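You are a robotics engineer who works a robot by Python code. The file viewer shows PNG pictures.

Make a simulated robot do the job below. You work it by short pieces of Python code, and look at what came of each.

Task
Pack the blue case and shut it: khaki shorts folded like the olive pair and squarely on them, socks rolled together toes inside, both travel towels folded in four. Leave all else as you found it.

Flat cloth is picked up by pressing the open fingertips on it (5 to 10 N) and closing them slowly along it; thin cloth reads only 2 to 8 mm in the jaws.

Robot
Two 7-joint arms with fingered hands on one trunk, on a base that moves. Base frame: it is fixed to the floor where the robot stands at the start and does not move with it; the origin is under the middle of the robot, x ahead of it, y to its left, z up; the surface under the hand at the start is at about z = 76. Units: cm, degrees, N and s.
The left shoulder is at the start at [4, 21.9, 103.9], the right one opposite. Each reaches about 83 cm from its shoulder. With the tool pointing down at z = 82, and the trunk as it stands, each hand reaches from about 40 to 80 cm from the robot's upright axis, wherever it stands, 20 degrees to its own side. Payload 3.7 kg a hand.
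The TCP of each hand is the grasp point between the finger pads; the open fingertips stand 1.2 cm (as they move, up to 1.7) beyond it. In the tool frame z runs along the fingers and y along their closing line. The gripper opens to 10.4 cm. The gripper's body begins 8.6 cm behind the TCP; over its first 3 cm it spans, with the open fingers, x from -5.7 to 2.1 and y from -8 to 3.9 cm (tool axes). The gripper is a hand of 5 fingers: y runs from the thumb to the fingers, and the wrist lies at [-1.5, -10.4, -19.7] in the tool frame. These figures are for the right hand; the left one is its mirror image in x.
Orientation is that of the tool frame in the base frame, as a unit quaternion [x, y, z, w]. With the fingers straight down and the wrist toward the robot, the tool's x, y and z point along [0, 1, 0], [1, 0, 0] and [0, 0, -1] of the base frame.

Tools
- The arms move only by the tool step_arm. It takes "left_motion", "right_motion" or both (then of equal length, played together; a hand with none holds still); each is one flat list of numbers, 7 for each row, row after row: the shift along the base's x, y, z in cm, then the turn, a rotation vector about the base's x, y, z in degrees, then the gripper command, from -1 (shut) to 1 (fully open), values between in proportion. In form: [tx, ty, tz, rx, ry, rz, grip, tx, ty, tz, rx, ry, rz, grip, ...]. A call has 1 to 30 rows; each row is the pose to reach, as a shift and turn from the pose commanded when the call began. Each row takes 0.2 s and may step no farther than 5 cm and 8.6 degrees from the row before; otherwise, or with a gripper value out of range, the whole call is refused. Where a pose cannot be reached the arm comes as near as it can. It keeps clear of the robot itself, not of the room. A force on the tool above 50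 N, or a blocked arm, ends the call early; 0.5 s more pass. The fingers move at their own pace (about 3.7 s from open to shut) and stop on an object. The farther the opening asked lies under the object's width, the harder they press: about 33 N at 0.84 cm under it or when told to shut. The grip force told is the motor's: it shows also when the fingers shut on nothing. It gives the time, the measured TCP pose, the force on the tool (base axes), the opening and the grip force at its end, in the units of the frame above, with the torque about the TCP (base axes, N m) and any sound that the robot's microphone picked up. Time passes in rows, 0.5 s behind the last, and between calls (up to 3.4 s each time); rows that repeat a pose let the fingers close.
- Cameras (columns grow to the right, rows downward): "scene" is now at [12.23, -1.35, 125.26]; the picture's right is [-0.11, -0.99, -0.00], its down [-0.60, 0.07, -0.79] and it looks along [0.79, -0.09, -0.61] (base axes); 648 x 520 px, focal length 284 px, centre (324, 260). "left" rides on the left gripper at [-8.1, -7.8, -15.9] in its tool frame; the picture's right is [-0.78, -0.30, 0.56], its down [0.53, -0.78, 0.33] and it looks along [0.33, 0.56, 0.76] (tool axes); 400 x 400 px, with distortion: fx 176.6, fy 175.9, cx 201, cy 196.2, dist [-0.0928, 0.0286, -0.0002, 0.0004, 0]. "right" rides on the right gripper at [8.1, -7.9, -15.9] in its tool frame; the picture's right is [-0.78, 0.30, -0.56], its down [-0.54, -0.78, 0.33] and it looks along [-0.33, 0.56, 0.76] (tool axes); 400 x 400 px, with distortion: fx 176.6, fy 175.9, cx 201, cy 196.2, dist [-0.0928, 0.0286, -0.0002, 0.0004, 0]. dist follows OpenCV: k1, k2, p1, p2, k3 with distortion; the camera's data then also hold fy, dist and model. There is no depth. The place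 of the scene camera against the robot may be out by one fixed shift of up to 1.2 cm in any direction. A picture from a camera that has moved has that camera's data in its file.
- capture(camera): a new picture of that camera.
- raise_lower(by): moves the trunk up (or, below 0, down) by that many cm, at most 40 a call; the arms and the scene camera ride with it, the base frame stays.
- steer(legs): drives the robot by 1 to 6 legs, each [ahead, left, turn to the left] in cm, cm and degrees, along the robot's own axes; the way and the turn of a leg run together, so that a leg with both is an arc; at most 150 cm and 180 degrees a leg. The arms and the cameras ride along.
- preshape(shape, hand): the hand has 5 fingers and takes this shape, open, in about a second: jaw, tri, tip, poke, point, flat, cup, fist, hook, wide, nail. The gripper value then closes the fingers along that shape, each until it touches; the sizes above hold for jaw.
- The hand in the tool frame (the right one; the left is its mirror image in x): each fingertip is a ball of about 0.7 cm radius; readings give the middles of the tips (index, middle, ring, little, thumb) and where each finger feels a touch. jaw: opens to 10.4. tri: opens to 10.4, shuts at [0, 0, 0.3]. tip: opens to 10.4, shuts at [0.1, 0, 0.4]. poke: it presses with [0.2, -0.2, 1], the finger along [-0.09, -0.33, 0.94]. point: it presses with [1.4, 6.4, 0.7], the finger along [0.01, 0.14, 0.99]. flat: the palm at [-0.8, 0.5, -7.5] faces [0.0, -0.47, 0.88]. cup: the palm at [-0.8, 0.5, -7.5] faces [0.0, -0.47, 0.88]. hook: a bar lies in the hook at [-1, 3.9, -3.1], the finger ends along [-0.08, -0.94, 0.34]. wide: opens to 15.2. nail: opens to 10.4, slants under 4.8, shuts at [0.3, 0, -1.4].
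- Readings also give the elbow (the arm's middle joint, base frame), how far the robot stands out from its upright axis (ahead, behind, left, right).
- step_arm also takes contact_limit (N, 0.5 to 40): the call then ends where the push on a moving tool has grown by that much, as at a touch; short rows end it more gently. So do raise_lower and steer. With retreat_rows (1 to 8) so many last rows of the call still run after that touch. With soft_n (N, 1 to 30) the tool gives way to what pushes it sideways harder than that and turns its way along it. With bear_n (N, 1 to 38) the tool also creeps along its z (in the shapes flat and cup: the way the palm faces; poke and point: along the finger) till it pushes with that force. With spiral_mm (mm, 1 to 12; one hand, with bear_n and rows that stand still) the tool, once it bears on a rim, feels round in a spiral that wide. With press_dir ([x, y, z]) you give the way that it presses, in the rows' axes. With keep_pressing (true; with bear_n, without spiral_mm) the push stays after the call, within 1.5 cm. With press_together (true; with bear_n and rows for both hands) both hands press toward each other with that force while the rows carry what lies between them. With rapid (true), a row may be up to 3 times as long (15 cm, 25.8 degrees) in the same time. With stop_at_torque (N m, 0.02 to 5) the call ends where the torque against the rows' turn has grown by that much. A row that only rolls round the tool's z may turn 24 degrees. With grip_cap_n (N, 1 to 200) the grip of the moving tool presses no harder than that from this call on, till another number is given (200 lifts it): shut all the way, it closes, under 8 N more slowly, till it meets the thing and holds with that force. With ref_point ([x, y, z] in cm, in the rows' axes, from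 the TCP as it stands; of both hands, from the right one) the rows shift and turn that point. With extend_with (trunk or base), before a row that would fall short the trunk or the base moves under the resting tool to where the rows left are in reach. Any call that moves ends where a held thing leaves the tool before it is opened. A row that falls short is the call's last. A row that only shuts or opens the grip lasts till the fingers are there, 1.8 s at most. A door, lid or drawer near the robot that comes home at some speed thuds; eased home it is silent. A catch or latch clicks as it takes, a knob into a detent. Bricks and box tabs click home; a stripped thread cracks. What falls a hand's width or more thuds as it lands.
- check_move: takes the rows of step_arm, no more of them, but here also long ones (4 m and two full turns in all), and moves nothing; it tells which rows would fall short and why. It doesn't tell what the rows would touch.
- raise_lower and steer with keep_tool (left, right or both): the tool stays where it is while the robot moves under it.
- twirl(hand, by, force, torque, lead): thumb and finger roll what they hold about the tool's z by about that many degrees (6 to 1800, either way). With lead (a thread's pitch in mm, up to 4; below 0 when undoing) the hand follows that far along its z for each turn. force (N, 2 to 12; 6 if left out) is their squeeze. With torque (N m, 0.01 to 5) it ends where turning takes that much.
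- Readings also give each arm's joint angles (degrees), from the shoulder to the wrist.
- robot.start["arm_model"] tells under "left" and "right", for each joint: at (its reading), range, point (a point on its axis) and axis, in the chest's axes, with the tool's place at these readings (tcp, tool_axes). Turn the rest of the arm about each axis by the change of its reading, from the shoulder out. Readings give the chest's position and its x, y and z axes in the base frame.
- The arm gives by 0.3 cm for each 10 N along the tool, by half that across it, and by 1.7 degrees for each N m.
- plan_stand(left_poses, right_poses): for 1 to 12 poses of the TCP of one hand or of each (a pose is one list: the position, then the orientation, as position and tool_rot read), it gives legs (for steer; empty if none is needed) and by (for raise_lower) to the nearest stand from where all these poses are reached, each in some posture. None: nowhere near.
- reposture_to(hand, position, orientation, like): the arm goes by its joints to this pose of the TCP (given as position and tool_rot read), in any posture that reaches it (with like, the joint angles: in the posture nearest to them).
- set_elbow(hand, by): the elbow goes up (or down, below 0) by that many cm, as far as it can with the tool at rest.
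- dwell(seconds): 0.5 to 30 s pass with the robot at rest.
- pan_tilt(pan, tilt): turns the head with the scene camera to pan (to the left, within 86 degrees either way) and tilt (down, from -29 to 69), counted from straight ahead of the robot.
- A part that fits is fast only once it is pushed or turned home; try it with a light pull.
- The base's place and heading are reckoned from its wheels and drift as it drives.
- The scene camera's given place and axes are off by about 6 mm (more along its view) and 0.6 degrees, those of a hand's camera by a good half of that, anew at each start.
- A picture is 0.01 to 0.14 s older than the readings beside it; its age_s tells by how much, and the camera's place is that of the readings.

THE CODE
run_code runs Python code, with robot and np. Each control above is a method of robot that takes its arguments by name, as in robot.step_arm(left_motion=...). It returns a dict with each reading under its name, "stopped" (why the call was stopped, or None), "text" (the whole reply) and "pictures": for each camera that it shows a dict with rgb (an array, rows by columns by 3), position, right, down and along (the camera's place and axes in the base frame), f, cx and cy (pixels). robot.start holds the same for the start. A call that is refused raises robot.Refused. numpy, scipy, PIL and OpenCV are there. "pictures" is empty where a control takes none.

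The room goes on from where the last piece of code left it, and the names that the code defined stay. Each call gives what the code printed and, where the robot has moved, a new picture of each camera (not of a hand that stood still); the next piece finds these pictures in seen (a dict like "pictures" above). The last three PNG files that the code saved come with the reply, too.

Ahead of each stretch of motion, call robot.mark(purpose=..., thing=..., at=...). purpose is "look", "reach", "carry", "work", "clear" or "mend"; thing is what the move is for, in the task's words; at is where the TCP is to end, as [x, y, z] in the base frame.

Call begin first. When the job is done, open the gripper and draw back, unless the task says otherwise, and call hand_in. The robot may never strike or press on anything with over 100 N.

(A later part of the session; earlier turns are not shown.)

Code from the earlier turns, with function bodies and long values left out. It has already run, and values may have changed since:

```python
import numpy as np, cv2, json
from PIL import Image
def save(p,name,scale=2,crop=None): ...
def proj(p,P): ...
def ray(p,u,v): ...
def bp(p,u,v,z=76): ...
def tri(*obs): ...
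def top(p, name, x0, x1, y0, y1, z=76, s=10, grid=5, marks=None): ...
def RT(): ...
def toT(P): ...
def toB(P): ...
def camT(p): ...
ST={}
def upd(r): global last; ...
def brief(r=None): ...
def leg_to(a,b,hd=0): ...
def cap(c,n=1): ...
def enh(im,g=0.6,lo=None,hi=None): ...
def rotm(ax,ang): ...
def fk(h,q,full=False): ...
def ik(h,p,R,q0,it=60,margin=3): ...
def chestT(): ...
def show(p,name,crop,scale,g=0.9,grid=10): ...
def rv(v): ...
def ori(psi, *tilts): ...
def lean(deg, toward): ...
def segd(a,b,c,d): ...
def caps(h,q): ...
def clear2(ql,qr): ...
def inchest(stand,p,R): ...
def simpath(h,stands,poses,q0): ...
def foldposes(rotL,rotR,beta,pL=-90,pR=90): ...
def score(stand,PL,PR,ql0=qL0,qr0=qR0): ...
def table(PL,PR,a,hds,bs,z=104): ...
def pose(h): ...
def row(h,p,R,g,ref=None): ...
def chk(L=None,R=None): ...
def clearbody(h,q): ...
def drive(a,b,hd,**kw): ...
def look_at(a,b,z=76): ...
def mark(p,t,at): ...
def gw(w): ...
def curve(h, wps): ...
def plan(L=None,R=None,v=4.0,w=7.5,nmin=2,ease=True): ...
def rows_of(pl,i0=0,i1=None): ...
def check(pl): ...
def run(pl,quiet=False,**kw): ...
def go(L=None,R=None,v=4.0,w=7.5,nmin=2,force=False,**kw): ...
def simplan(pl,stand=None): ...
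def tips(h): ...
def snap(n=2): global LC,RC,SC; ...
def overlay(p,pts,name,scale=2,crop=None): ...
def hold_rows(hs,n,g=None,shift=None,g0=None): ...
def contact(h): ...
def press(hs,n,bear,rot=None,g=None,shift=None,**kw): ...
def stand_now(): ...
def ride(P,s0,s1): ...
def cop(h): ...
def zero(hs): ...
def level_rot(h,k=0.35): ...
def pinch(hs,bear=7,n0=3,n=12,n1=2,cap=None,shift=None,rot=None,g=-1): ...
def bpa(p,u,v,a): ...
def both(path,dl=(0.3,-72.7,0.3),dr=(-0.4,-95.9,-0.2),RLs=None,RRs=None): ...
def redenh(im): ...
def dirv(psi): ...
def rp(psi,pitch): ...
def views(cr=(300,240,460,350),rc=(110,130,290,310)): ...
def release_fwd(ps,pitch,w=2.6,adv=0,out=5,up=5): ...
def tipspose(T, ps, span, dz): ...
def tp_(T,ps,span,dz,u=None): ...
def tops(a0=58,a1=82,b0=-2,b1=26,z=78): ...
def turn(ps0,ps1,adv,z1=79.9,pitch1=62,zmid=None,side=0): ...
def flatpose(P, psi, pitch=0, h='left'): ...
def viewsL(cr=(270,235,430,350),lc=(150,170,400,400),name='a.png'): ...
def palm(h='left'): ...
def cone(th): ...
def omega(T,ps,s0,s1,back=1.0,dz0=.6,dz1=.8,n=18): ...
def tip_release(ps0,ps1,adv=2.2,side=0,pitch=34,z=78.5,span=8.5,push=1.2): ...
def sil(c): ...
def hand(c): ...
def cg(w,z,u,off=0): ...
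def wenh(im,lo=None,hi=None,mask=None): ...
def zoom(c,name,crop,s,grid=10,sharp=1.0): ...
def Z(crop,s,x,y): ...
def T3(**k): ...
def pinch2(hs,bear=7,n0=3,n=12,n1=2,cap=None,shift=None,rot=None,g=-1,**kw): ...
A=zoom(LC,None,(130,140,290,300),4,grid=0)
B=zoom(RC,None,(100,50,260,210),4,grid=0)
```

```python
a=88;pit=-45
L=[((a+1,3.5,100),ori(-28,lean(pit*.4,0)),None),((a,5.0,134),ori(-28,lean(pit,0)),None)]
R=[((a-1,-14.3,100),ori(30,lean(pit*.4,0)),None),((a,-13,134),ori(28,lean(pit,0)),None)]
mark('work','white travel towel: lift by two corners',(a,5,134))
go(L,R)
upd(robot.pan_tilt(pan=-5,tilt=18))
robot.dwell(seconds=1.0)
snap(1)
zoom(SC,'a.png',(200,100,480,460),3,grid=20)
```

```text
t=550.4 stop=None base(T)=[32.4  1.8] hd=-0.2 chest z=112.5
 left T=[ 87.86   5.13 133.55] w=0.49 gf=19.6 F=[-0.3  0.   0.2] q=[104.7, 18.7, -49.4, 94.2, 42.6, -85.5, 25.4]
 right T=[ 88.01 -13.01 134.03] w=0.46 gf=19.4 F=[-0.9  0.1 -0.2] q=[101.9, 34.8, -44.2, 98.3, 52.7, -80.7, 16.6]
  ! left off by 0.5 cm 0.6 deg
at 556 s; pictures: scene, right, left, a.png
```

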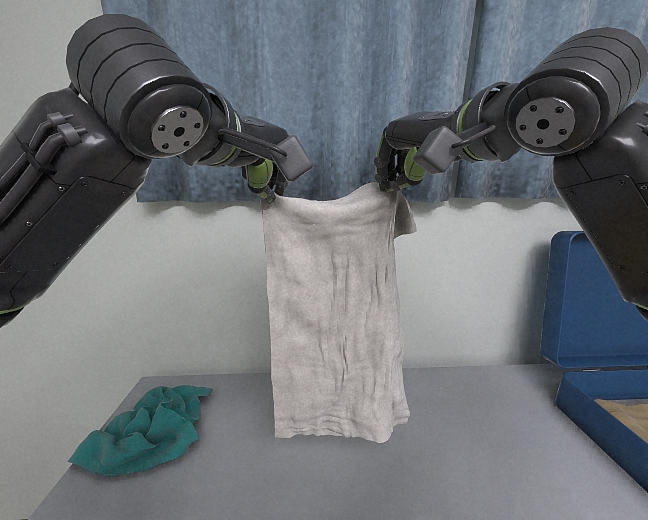

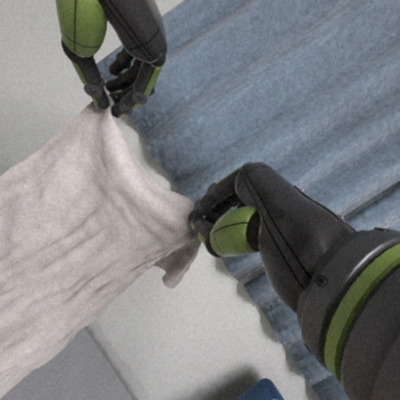

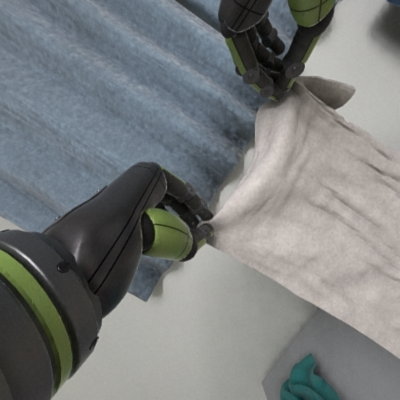

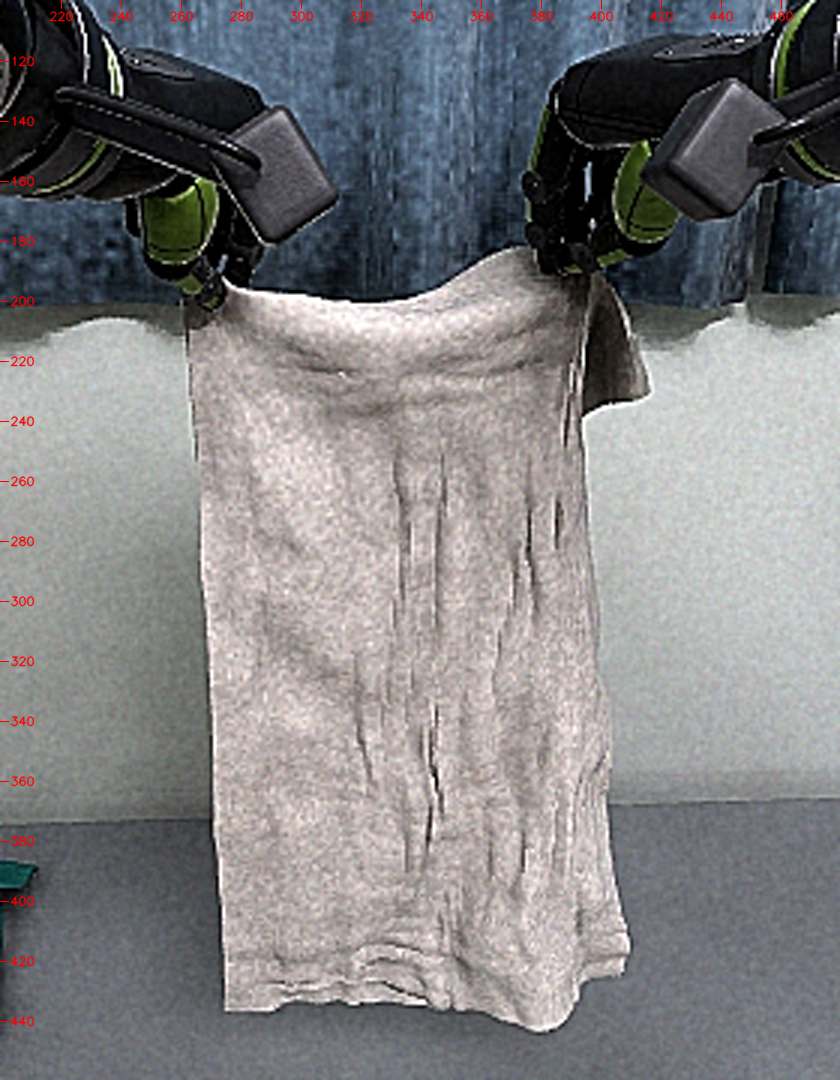

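```python
snap(3)
def bpa(c,u,v,a):
    d=ray(c,u,v);t=(a-c['position'][0])/d[0];return c['position']+t*d
for n,(u,v) in dict(TL=(262,200),BL=(274,436),Bm=(340,434),Bfold=(380,443),BR=(408,423),cor=(416,232),TR=(394,190)).items():
    print(n,bpa(SC,u,v,88.5).round(1))
print(tips('right').round(1),tips('left').round(1))
zoom(RC,'a.png',(100,160,260,320),6)
zoom(LC,'b.png',(200,40,380,260),5)
zoom(SC,'c.png',(340,140,440,260),8)
```

```text
TL [ 88.5   6.2 132.8]
BL [88.5  6.9 87.3]
Bm [88.5 -6.1 86.5]
Bfold [ 88.5 -14.5  83.2]
BR [ 88.5 -20.   88.1]
cor [ 88.5 -17.5 127.6]
TR [ 88.5 -13.5 134.1]
[[ 88.6 -11.9 134.1]
 [ 89.  -13.7 134.6]
 [ 89.3 -15.2 135.2]
 [ 89.  -16.4 136.7]
 [ 88.  -12.7 134.3]] [[ 88.7   4.1 133.8]
 [ 89.    5.7 134.3]
 [ 89.2   7.2 134.8]
 [ 88.8   8.5 136.3]
 [ 87.6   5.1 133.2]]
at 557 s; pictures: a.png, b.png, c.png
```

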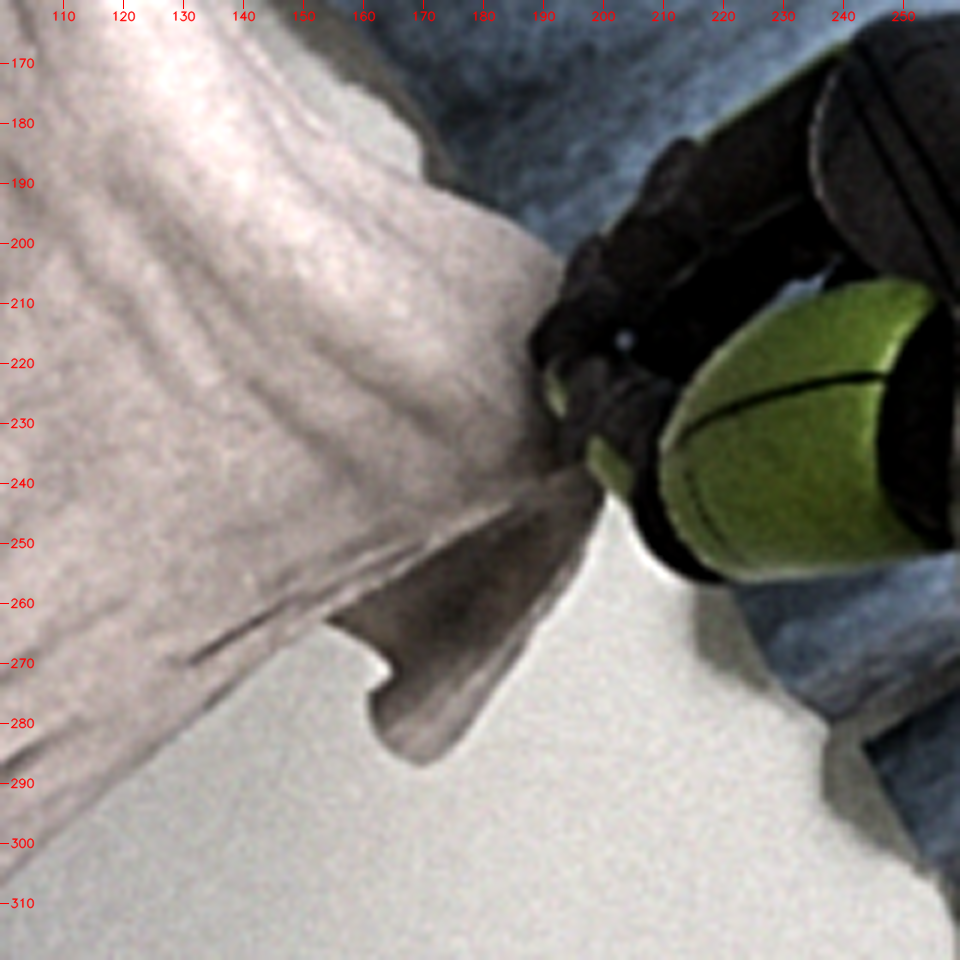

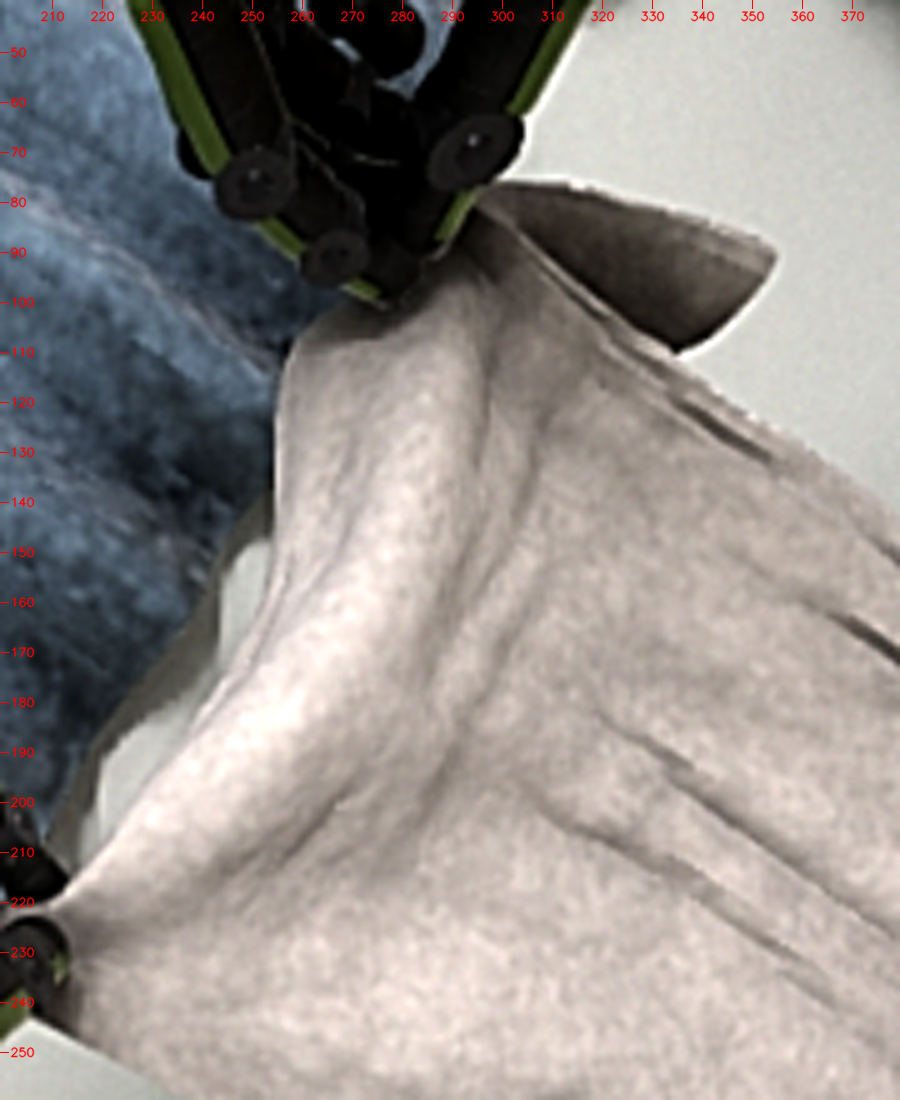

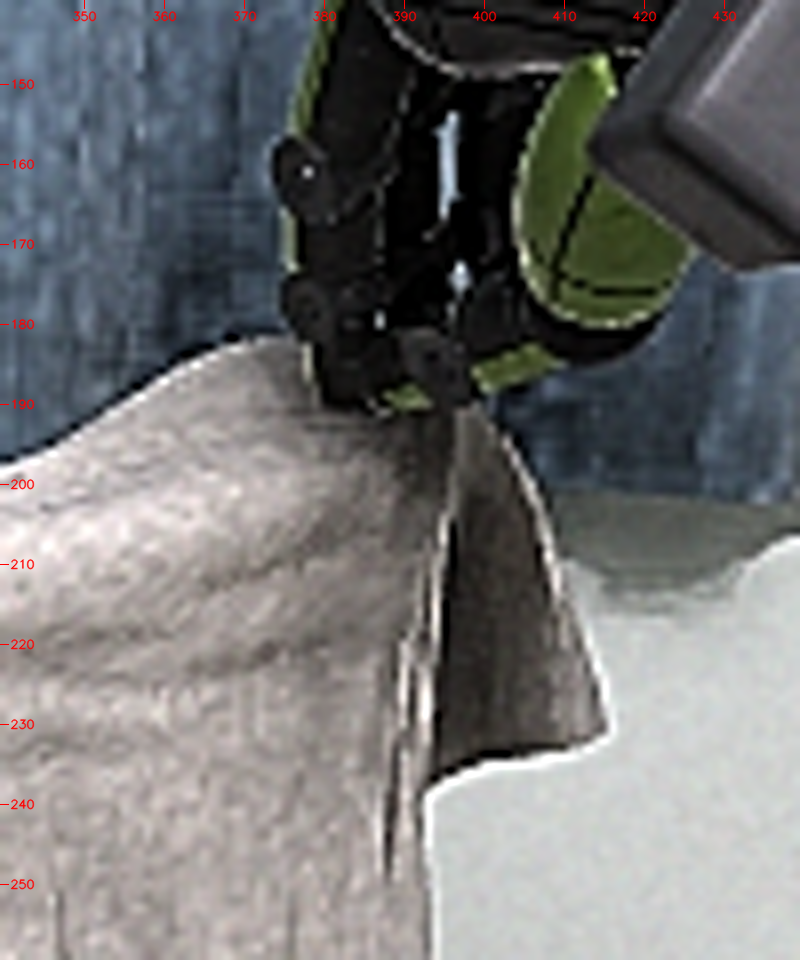

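```python
print(tri((SC,416,232),(LC,355,91),(RC,170,287)))
for z in (87,89,91):
    print(z,[bp(SC,u,v,z).round(1)[:2].tolist() for u,v in [(274,436),(340,434),(380,443),(392,428),(408,423)]])
c,Rc=chestT();print(c)
def trial(h,pts,base_shift):
    q=np.array(ST[h+'_joint angles'],float);cc=c+np.array(base_shift)
    for p,Rm in pts:
        q,e,er=ik(h,Rc.T@(np.array(p,float)-cc),Rc.T@Rm,q);print(h,np.round(p),round(e,1),round(er,1),q.round())
for h,b,ps in (('left',9,-28),('right',-9,28)):
    trial(h,[((96,b,128),ori(ps,lean(-50,0))),((96,b,122),ori(ps,lean(-45,0))),((85,b,110),ori(ps,lean(-35,0))),((70,b,95),ori(ps,lean(-15,0))),((60,b,86),ori(ps,lean(0,0))),((53,b,80),ori(ps,lean(5,0)))],(-11,0,0))
```

```text
(array([ 87.06926426, -16.72868049, 127.89225222]), [[-1.4, 0.3], [-0.6, -0.7], [0.3, 1.6]])
87 [[88.8, 7.0], [88.1, -6.0], [85.5, -13.4], [88.5, -16.8], [89.4, -20.4]]
89 [[87.1, 6.7], [86.4, -5.8], [83.9, -12.9], [86.8, -16.1], [87.7, -19.6]]
91 [[85.3, 6.5], [84.7, -5.5], [82.4, -12.3], [85.1, -15.4], [86.0, -18.8]]
[ 32.66277388   1.68395437 112.5       ]
left [ 96   9 128] 0.0 0.0 [ 97.  14. -53.  59.  39. -49.   6.]
left [ 96   9 122] 0.0 0.0 [ 92.  16. -54.  63.  39. -50.   9.]
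left [ 85   9 110] 0.0 0.0 [ 77.  28. -55.  98.  34. -67.  26.]
left [70  9 95] 0.0 0.0 [ 61.  37. -58. 124.  37. -82.  42.]
left [60  9 86] 0.0 0.0 [ 50.  39. -62. 133.  38. -86.  50.]
left [53  9 80] 0.0 0.0 [ 40.  42. -69. 138.  28. -85.  55.]
right [ 96  -9 128] 0.0 0.0 [ 96.  18. -51.  61.  43. -48.   3.]
right [ 96  -9 122] 0.0 0.0 [ 90.  20. -52.  65.  42. -50.   5.]
right [ 85  -9 110] 0.0 0.0 [ 75.  34. -53. 100.  37. -65.  23.]
right [70 -9 95] 0.0 0.0 [ 59.  44. -55. 126.  40. -78.  39.]
right [60 -9 86] 0.0 0.0 [ 48.  47. -59. 135.  41. -81.  47.]
right [53 -9 80] 0.0 0.0 [ 37.  50. -65. 140.  31. -79.  52.]
at 557 s; pictures: none, as the robot has not moved
```

```python
mark('mend','white travel towel: lay it out flat to get the true corners',(54,9,81))
drive(22,-2,0,keep_tool='both')
def P(h,a,z,pit,db=0):
    b,ps=(7,-28) if h=='left' else (-11.3,28)
    return ((a,b+db,z+(0.5 if h=='left' else 0)),ori(ps,lean(pit,0)),None)
way=[(97,128,-50,-2),(99,123,-48,-2),(95,118,-44,-1),(85,109,-35,0),(70,95,-15,0),(60,86,-3,0)]
L=[P('left',*w) for w in way];R=[P('right',*w) for w in way]
pl=plan(L,R,v=3.2);print(check(pl));simplan(pl)
```

```text
t=559.8 stop=None base(T)=[22.3 -2.2] hd=0.2 chest z=112.5
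 left T=[ 88.13   5.25 133.49] w=0.49 gf=19.6 F=[-0.3  0.2  0. ] q=[103.6, 17.6, -50.4, 72.6, 44.4, -68.9, 11.5]
 right T=[ 88.31 -12.88 133.96] w=0.46 gf=19.7 F=[-0.7  0.3 -0.1] q=[103.3, 22.5, -49.4, 73.8, 47.9, -67.6, 8.1]
(24, 'every row is in reach')
clear [5, 5, 5, 5, 5, 5, 5, 5, 5, 5, 5, 5, 5, 5, 5, 5, 5, 5, 5, 5, 5, 5, 5, 5]
[ 48.  44. -62. 138.  35. -85.  50.] [ 47.  45. -61. 138.  35. -83.  50.]
at 561 s; pictures: scene
```

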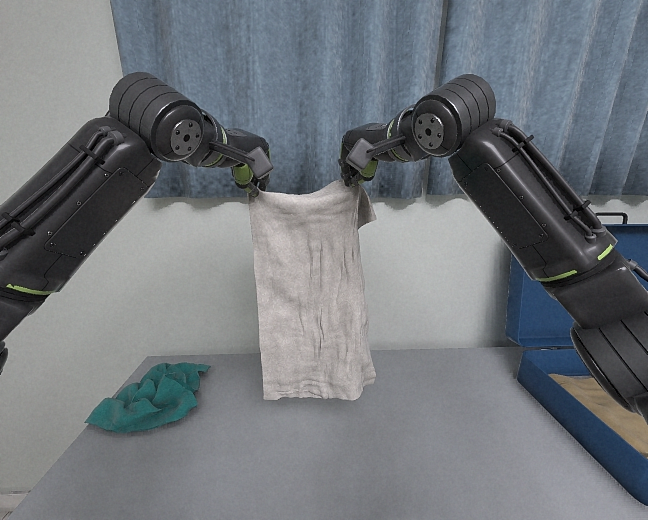

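```python
upd(robot.pan_tilt(pan=0,tilt=42))
run(pl)
snap(2)
top(SC,'a.png',45,110,-35,25,z=76,s=14)
```

```text
t=569.3 stop=None base(T)=[22.3 -2.2] hd=0.2 chest z=112.5
 left T=[60.04  6.88 86.5 ] w=0.46 gf=19.5 F=[-0.5  0.5  0.1] q=[48.1, 43.7, -61.4, 137.3, 35.4, -84.7, 49.9]
 right T=[ 60.06 -11.25  85.99] w=0.46 gf=19.7 F=[-0.2  0.4 -0.4] q=[47.1, 44.9, -61.2, 137.3, 35.0, -83.6, 49.5]
at 570 s; pictures: scene, right, left, a.png
```

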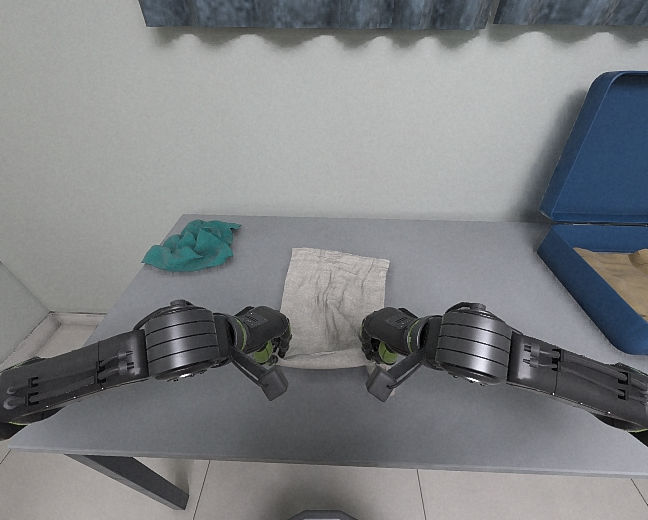

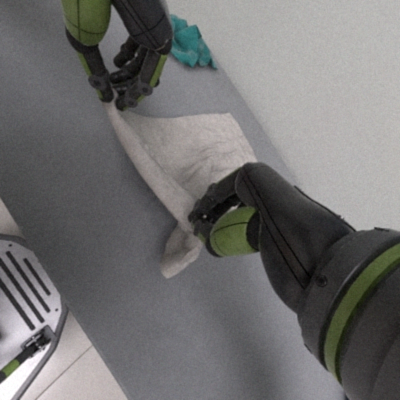

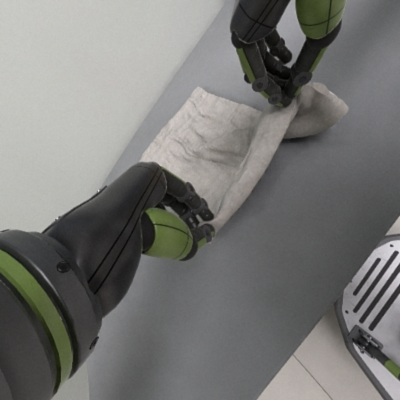

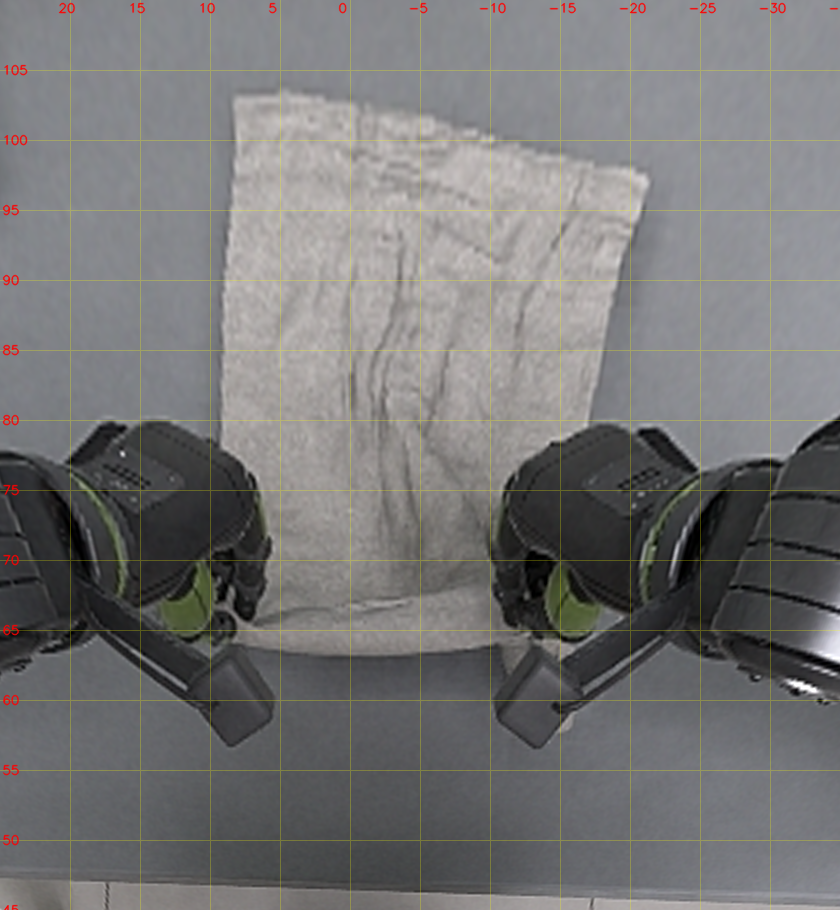

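```python
way=[(56,84,2,0),(52.5,81.5,6,0)]
L=[P('left',*w) for w in way];R=[P('right',*w) for w in way]
go(L,R,v=2.5)
mark('clear','white travel towel',(56,8,90))
g=gw(3.2)
go([((52.5,7,82.3),None,-0.65),((52.5,7,83),None,g),((57,8,92),ori(-20,lean(0,0)),g)],[((52.5,-11.3,81.8),None,-0.65),((52.5,-11.3,82.5),None,g),((57,-15,92),ori(15,lean(0,0)),g)],nmin=9)
snap(2)
top(SC,'a.png',45,110,-35,25,z=76,s=14)
```

```text
t=571.2 stop=None base(T)=[22.3 -2.2] hd=0.2 chest z=112.5
 left T=[52.41  7.03 82.1 ] w=0.46 gf=19.9 F=[-0.1  0.5  0.1] q=[40.0, 45.5, -65.2, 143.4, 33.6, -86.9, 54.8]
 right T=[ 52.46 -11.29  81.52] w=0.49 gf=20.1 F=[-0.   0.4 -0.3] q=[38.8, 46.3, -65.3, 143.2, 32.3, -85.9, 54.6]
Traceback (most recent call last):
  File "code156", line 6, in <module>
    go([((52.5,7,82.3),None,-0.65),((52.5,7,83),None,g),((57,8,92),ori(-20,lean(0,0)),g)],[((52.5,-11.3,81.8),None,-0.65),((52.5,-11.3,82.5),None,g),((57,-15,92),ori(15,lean(0,0)),g)],nmin=9)
    ~~^^^^^^^^^^^^^^^^^^^^^^^^^^^^^^^^^^^^^^^^^^^^^^^^^^^^^^^^^^^^^^^^^^^^^^^^^^^^^^^^^^^^^^^^^^^^^^^^^^^^^^^^^^^^^^^^^^^^^^^^^^^^^^^^^^^^^^^^^^^^^^^^^^^^^^^^^^^^^^^^^^^^^^^^^^^^^^^^^^^^^^^^^
  File "code16", line 54, in go
    raise RuntimeError('not moved: %d rows; %s'%(n,t))
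RuntimeError: not moved: 10 rows; left hand would fall short: row 3, 4, 5, 6, 7, 8, 9 (row 3: joint 4 at its end (1 is at the shoulder); short by 0.6 cm and 1.0 degrees; the last pose is in reach with the trunk moved by -5.0 cm; with extend_with the robot looks for a place from which the rows are in reach)
right hand would fall short: row 3, 4, 5, 6, 7, 8, 9, 10 (row 3: joint 4 at its end (1 is at the shoulder); short by 0.9 cm and 2.0 degrees; the last pose is in reach with the trunk moved by -10.0 cm; with extend_with the robot looks for a place from which the rows are in reach)
at 571 s; pictures: scene, right, left
```

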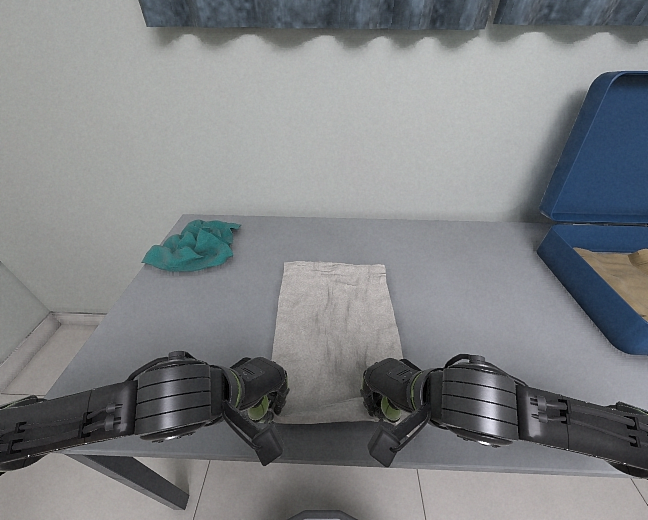

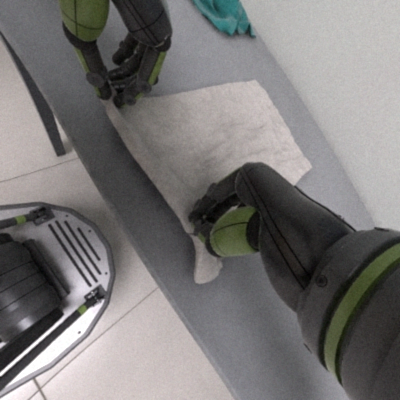

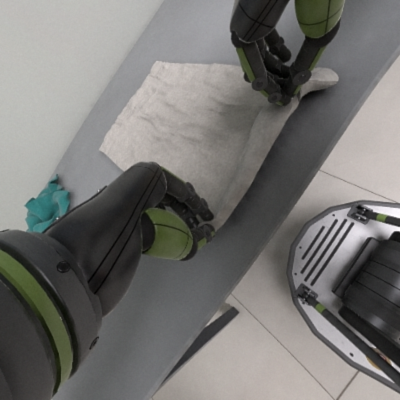

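```python
snap(2)
top(SC,'b.png',45,110,-35,25,z=76,s=14)
g=gw(3.2)
L=[((52.6,7,82.1),None,-0.65,.25),((53,7,82.3),None,g,.45),((58,7.5,87),ori(-24,lean(5,0)),g,.7),((66,8,90),ori(-15,lean(0,0)),g,1)]
R=[((52.6,-11.3,81.5),None,-0.65,.25),((53,-11.3,81.7),None,g,.45),((58,-12.5,87),ori(24,lean(5,0)),g,.7),((66,-16,90),ori(15,lean(0,0)),g,1)]
go(L,R,nmin=12)
snap(2)
top(SC,'a.png',45,110,-35,25,z=76,s=14)
```

```text
t=575.3 stop=None base(T)=[22.3 -2.2] hd=0.2 chest z=112.4
 left T=[66.04  7.98 89.98] w=3.27 gf=0.0 F=[-0.5  0.5  0.2] q=[56.0, 37.9, -57.1, 126.4, 41.3, -93.4, 54.5]
 right T=[ 66.   -16.04  89.99] w=3.19 gf=0.0 F=[-0.2  0.4 -0.4] q=[53.6, 46.3, -53.6, 128.6, 44.7, -88.6, 51.2]
at 575 s; pictures: scene, right, left, b.png, a.png
```

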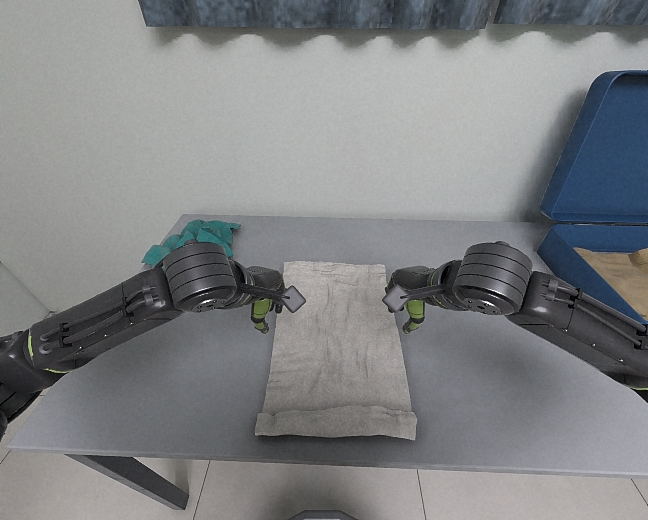

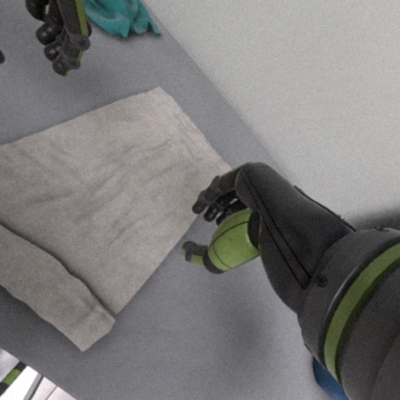

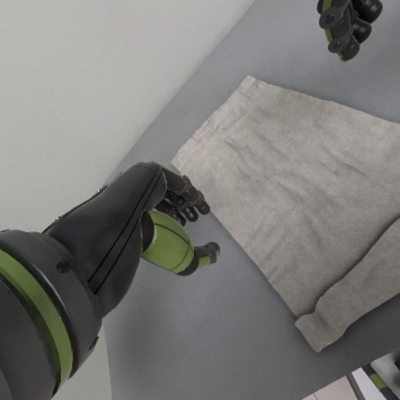

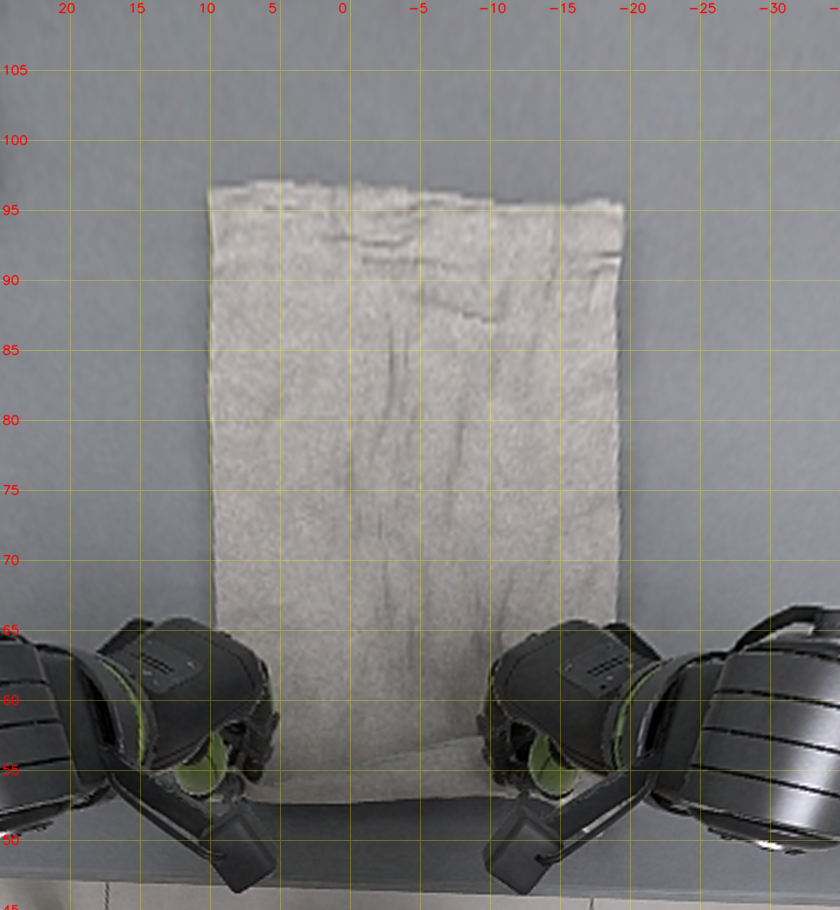

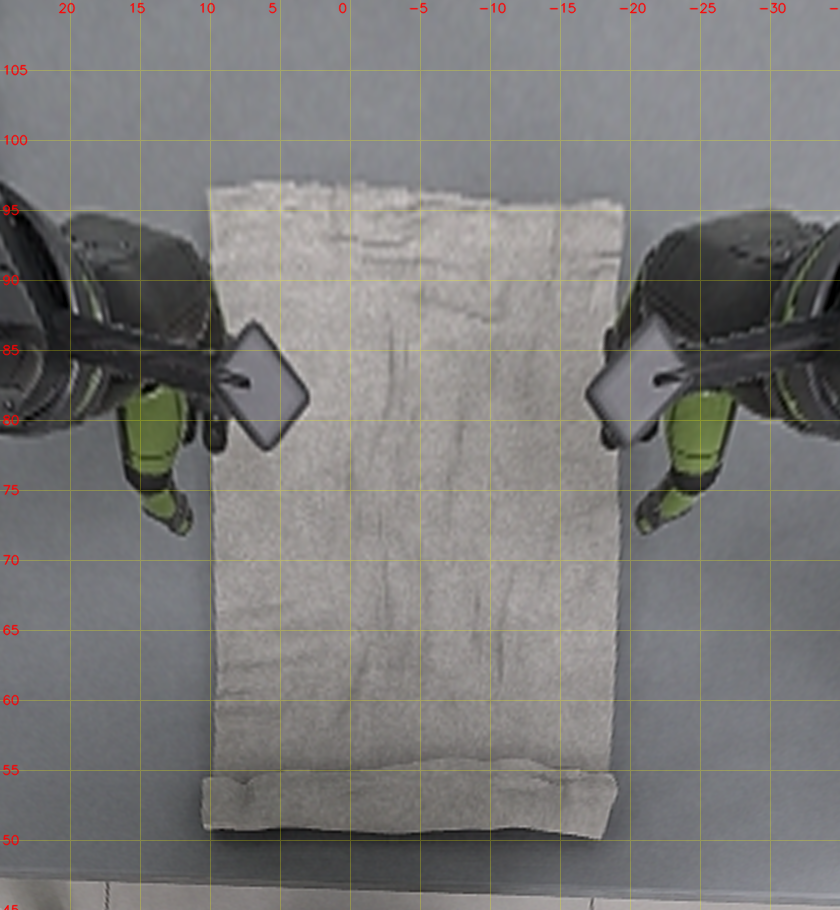

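```python
mark('reach','white travel towel, far corners',(93,7.9,79))
drive(32,-4.6,0)
g=gw(3.2)
L=[((88,8,85),ori(-8),g),((92.8,7.9,79.6),ori(-8),g)]
R=[((87,-17.3,85),ori(6),g),((91.7,-17.3,79.0),ori(6),g)]
pl=plan(L,R);simplan(pl)
go(L,R)
snap(3)
def corner_views(cl,cr,z=76.2,r=7,s=28,name='a.png'):
    ims=[]
    for c,h,cam in ((cl,'left',LC),(cr,'right',RC)):
        if c is None: continue
        ims.append(np.vstack([wenh(top(cm,None,c[0]-r,c[0]+r,c[1]-r,c[1]+r,z=z,s=s,grid=0).astype(np.float32)) for cm in (cam,SC)]))
        im=ims[-1]=np.ascontiguousarray(ims[-1])
        for k in (0,1):
            off=k*int(2*r*s)
            for m in tips(h): cv2.circle(im,(int((c[1]+r-m[1])*s),off+int((c[0]+r-m[0])*s)),int(.3*s),(255,0,255),1,cv2.LINE_AA)
            for x in range(int(np.ceil(c[0]-r)),int(c[0]+r)+1):
                y=off+int((c[0]+r-x)*s);cv2.line(im,(0,y),(6,y),(255,0,0),1)
                if x%2==0:cv2.putText(im,str(x),(8,y+4),cv2.FONT_HERSHEY_SIMPLEX,.4,(255,0,0),1,cv2.LINE_AA)
            for x in range(int(np.ceil(c[1]-r)),int(c[1]+r)+1):
                y=int((c[1]+r-x)*s);cv2.line(im,(y,off),(y,off+6),(255,0,0),1)
                if x%2==0:cv2.putText(im,str(x),(y-10,off+18),cv2.FONT_HERSHEY_SIMPLEX,.4,(255,0,0),1,cv2.LINE_AA)
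    Image.fromarray(np.hstack(ims)).save(name)
corner_views((93,7),(92,-17),s=34)
```

```text
t=577.1 stop=None base(T)=[31.9 -4.3] hd=0.0 chest z=112.5
 left T=[75.79  5.3  89.93] w=3.27 gf=0.0 F=[-0.5  0.5  0.3] q=[56.0, 37.9, -57.1, 126.5, 41.2, -93.3, 54.5]
 right T=[ 75.6  -18.67  90.01] w=3.19 gf=0.1 F=[-0.2  0.3 -0.2] q=[53.6, 46.3, -53.6, 128.6, 44.8, -88.7, 51.2]
clear [6, 6, 5, 5, 5, 5, 5]
[ 56.  27. -60.  81.  35. -67.  40.] [ 54.  28. -60.  84.  33. -68.  43.]
t=578.9 stop=None base(T)=[31.9 -4.3] hd=0.0 chest z=112.4
 left T=[92.82  7.98 79.53] w=3.27 gf=0.0 F=[-0.5  0.   0.7] q=[55.9, 27.2, -60.2, 82.0, 35.1, -67.4, 40.1]
 right T=[ 91.72 -17.24  78.91] w=3.19 gf=0.0 F=[-0.3  0.1 -0.2] q=[54.4, 27.9, -60.3, 84.6, 33.0, -68.8, 43.3]
at 579 s; pictures: scene, right, left, a.png
```

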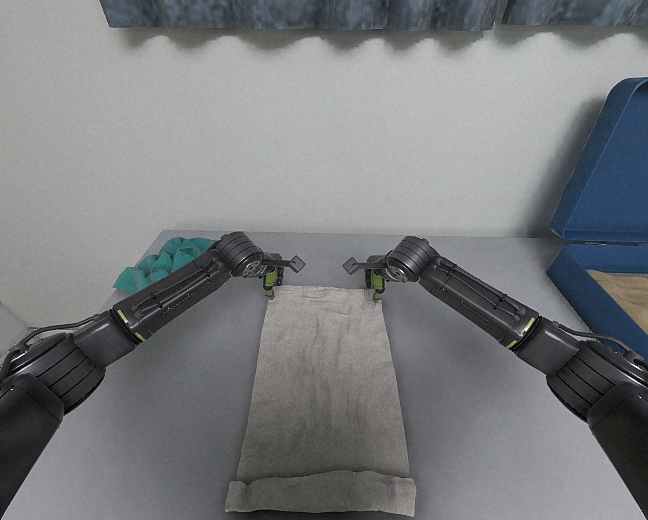

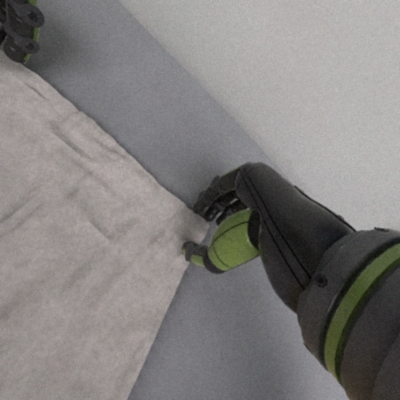

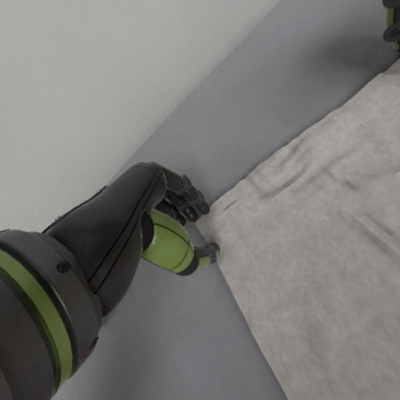

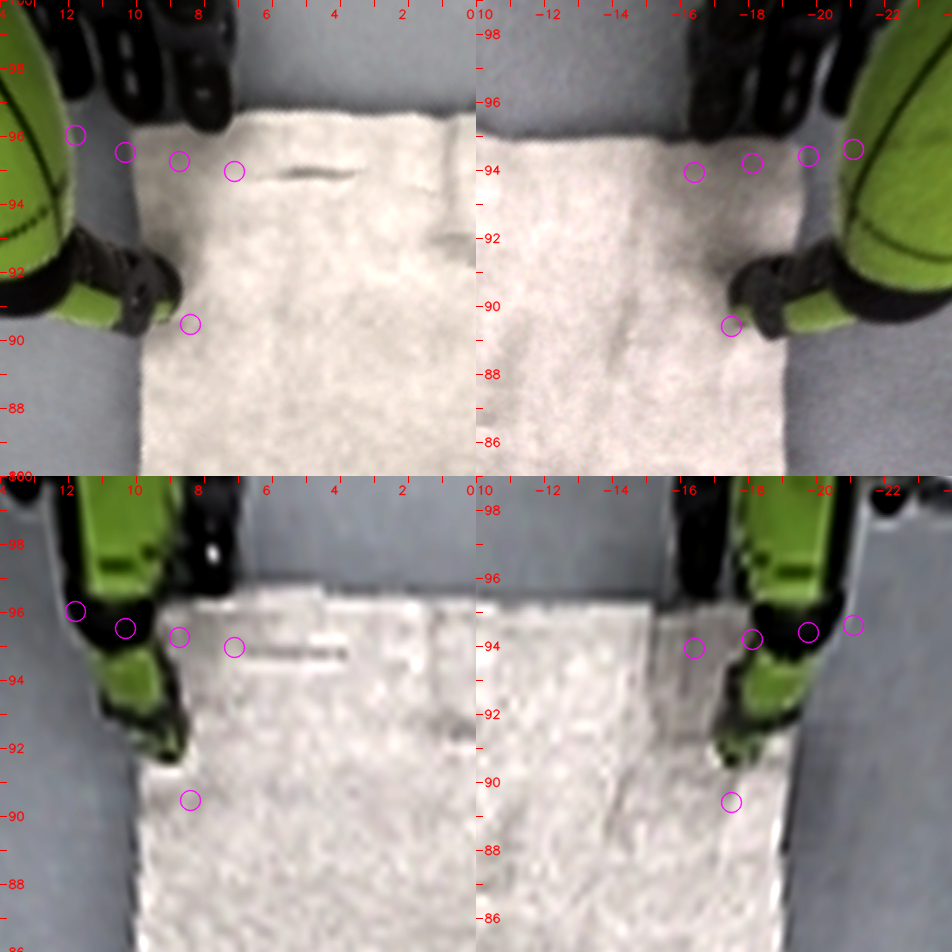

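```python
go([((92.5,7.7,78.2),None,None)],[((91.2,-17.0,77.6),None,None)],v=1.5)
zero(['left','right'])
press(['left','right'],5,6)
print(cop('left'),cop('right'))
pinch2(['left','right'],bear=7,n0=3,n=9,n1=2,cap=20,rot={h:level_rot(h) for h in('left','right')})
snap(2)
A=zoom(LC,None,(130,140,290,300),4,grid=0);B=zoom(RC,None,(110,140,270,300),4,grid=0)
Image.fromarray(np.hstack([A,B])).save('a.png')
```

```text
t=579.7 stop=None base(T)=[31.9 -4.3] hd=0.0 chest z=112.4
 left T=[92.44  7.64 78.21] w=3.27 gf=0.0 F=[-0.3  0.4  0.3] q=[54.4, 26.8, -60.6, 81.8, 33.7, -66.2, 40.9]
 right T=[ 91.19 -16.98  77.69] w=3.19 gf=0.0 F=[-0.2  0.2 -0.2] q=[52.9, 27.8, -60.7, 84.9, 31.5, -67.8, 44.3]
t=581.2 stop=None base(T)=[31.9 -4.3] hd=0.0 chest z=112.4
 left T=[92.51  7.56 77.89] w=2.96 gf=0.1 F=[-1.1  1.2  6.8] q=[54.2, 26.4, -60.6, 80.9, 33.2, -65.4, 40.8]
 right T=[ 91.22 -16.98  77.04] w=3.12 gf=0.1 F=[-0.6 -0.3  7.1] q=[52.3, 27.4, -60.8, 83.8, 30.9, -66.6, 44.1]
left F=[-1.1  1.2  6.8] centre(a,b)=(0.5,-0.2) []
right F=[-0.6 -0.3  7.1] centre(a,b)=(-0.4,-0.6) []
(np.float64(0.22195073196036372), np.float64(6.503612912007077)) (np.float64(-1.0277045635104476), np.float64(7.300965920903231))
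t=585.9 stop=None base(T)=[31.9 -4.3] hd=-0.1 chest z=112.4
 left T=[92.58  7.47 77.77] w=0.8 gf=20.1 F=[-0.2  0.2  6.9] q=[54.0, 26.3, -60.5, 80.8, 33.1, -65.0, 40.8]
 right T=[ 91.33 -16.99  76.91] w=0.91 gf=19.4 F=[ 0.2 -0.2  7.8] q=[52.3, 27.3, -60.7, 83.3, 31.1, -66.3, 43.9]
left [[-0.52, 1.07, 0.27], [1.14, 0.91, 0.25], [2.69, 0.6, 0.01], [4.32, 0.91, -1.21], [-0.11, -0.43, -0.02]] [1.4 6.6]
right [[0.7, 1.0, 0.22], [-1.13, 1.06, 0.36], [-2.76, 0.75, 0.02], [-4.19, 0.9, -1.2], [0.16, -0.44, -0.01]] [0.9 8. ]
at 586 s; pictures: scene, right, left, a.png
```

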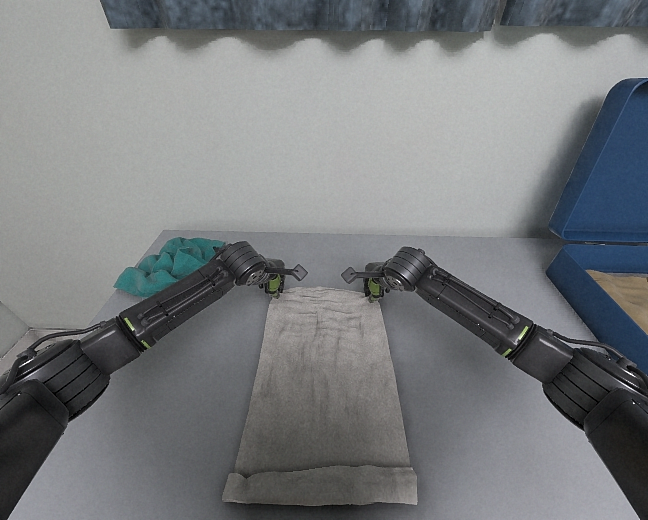

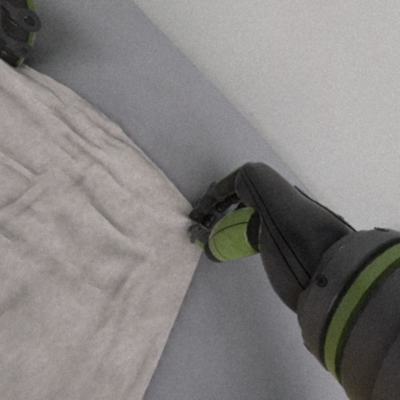

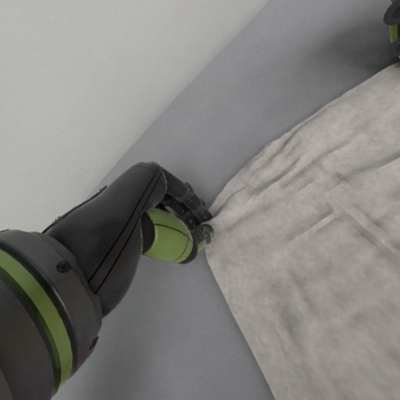

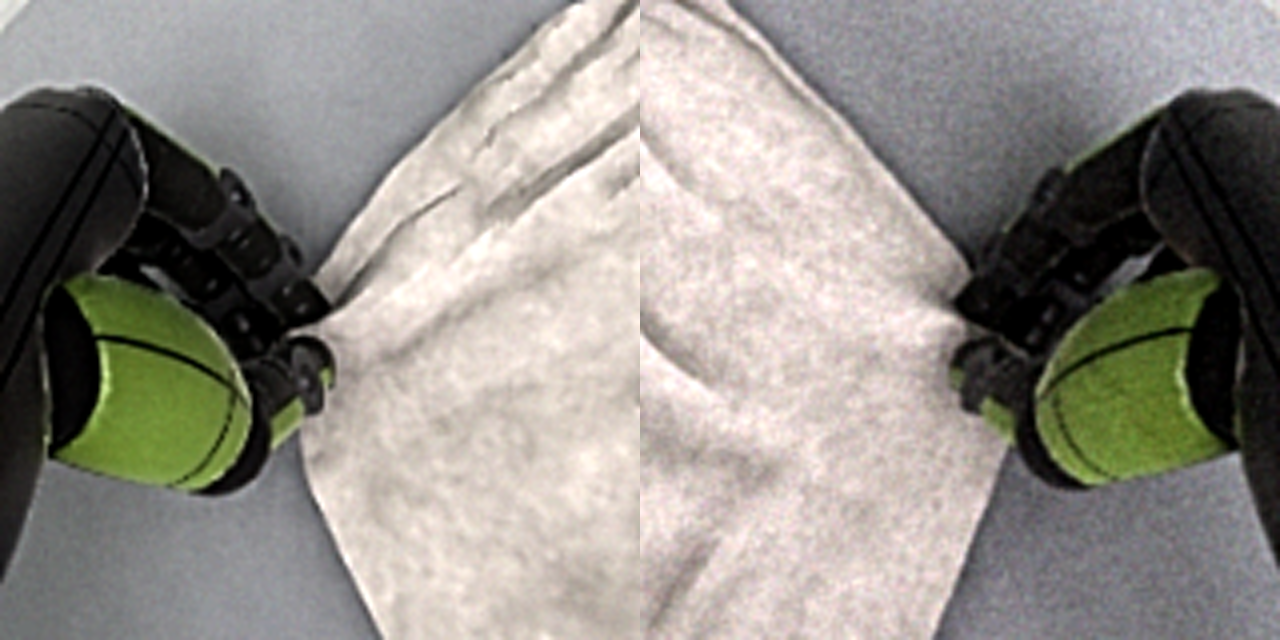

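```python
def P(h,a,z,pit,db=0,half=12.3,b0=-4.7):
    b,ps=(b0+half,-8) if h=='left' else (b0-half,6)
    return ((a,b+db,z+(0.7 if h=='left' else 0)),ori(ps,lean(pit,0)),None)
way=[(92,85,-5),(93,105,-25),(96,126,-45)]
mark('work','white travel towel: lift for the first fold',(96,7.6,126))
L=[P('left',*w) for w in way];R=[P('right',*w) for w in way]
pl=plan(L,R,v=3.6);simplan(pl)
go(L,R,v=3.6)
snap(1)
zoom(SC,'a.png',(200,0,460,330),3,grid=20)
```

```text
clear [4, 4, 4, 4, 4, 4, 4, 4, 4, 4, 4, 4, 4, 4, 4]
[ 90.  26. -48.  93.  27. -77.  37.] [ 89.  26. -48.  94.  26. -77.  40.]
t=589.4 stop=None base(T)=[31.9 -4.3] hd=0.0 chest z=112.5
 left T=[ 95.95   7.74 126.2 ] w=0.38 gf=19.6 F=[-0.3  0.1 -0.1] q=[89.3, 26.6, -47.6, 94.8, 27.1, -77.6, 38.0]
 right T=[ 95.95 -17.04 125.53] w=0.34 gf=20.5 F=[-0.9  0.5 -0.3] q=[88.4, 26.6, -47.7, 95.5, 25.9, -78.1, 40.2]
  ! left off by 0.5 cm 0.5 deg
  ! right off by 0.5 cm 0.6 deg
at 592 s; pictures: scene, right, left, a.png
```

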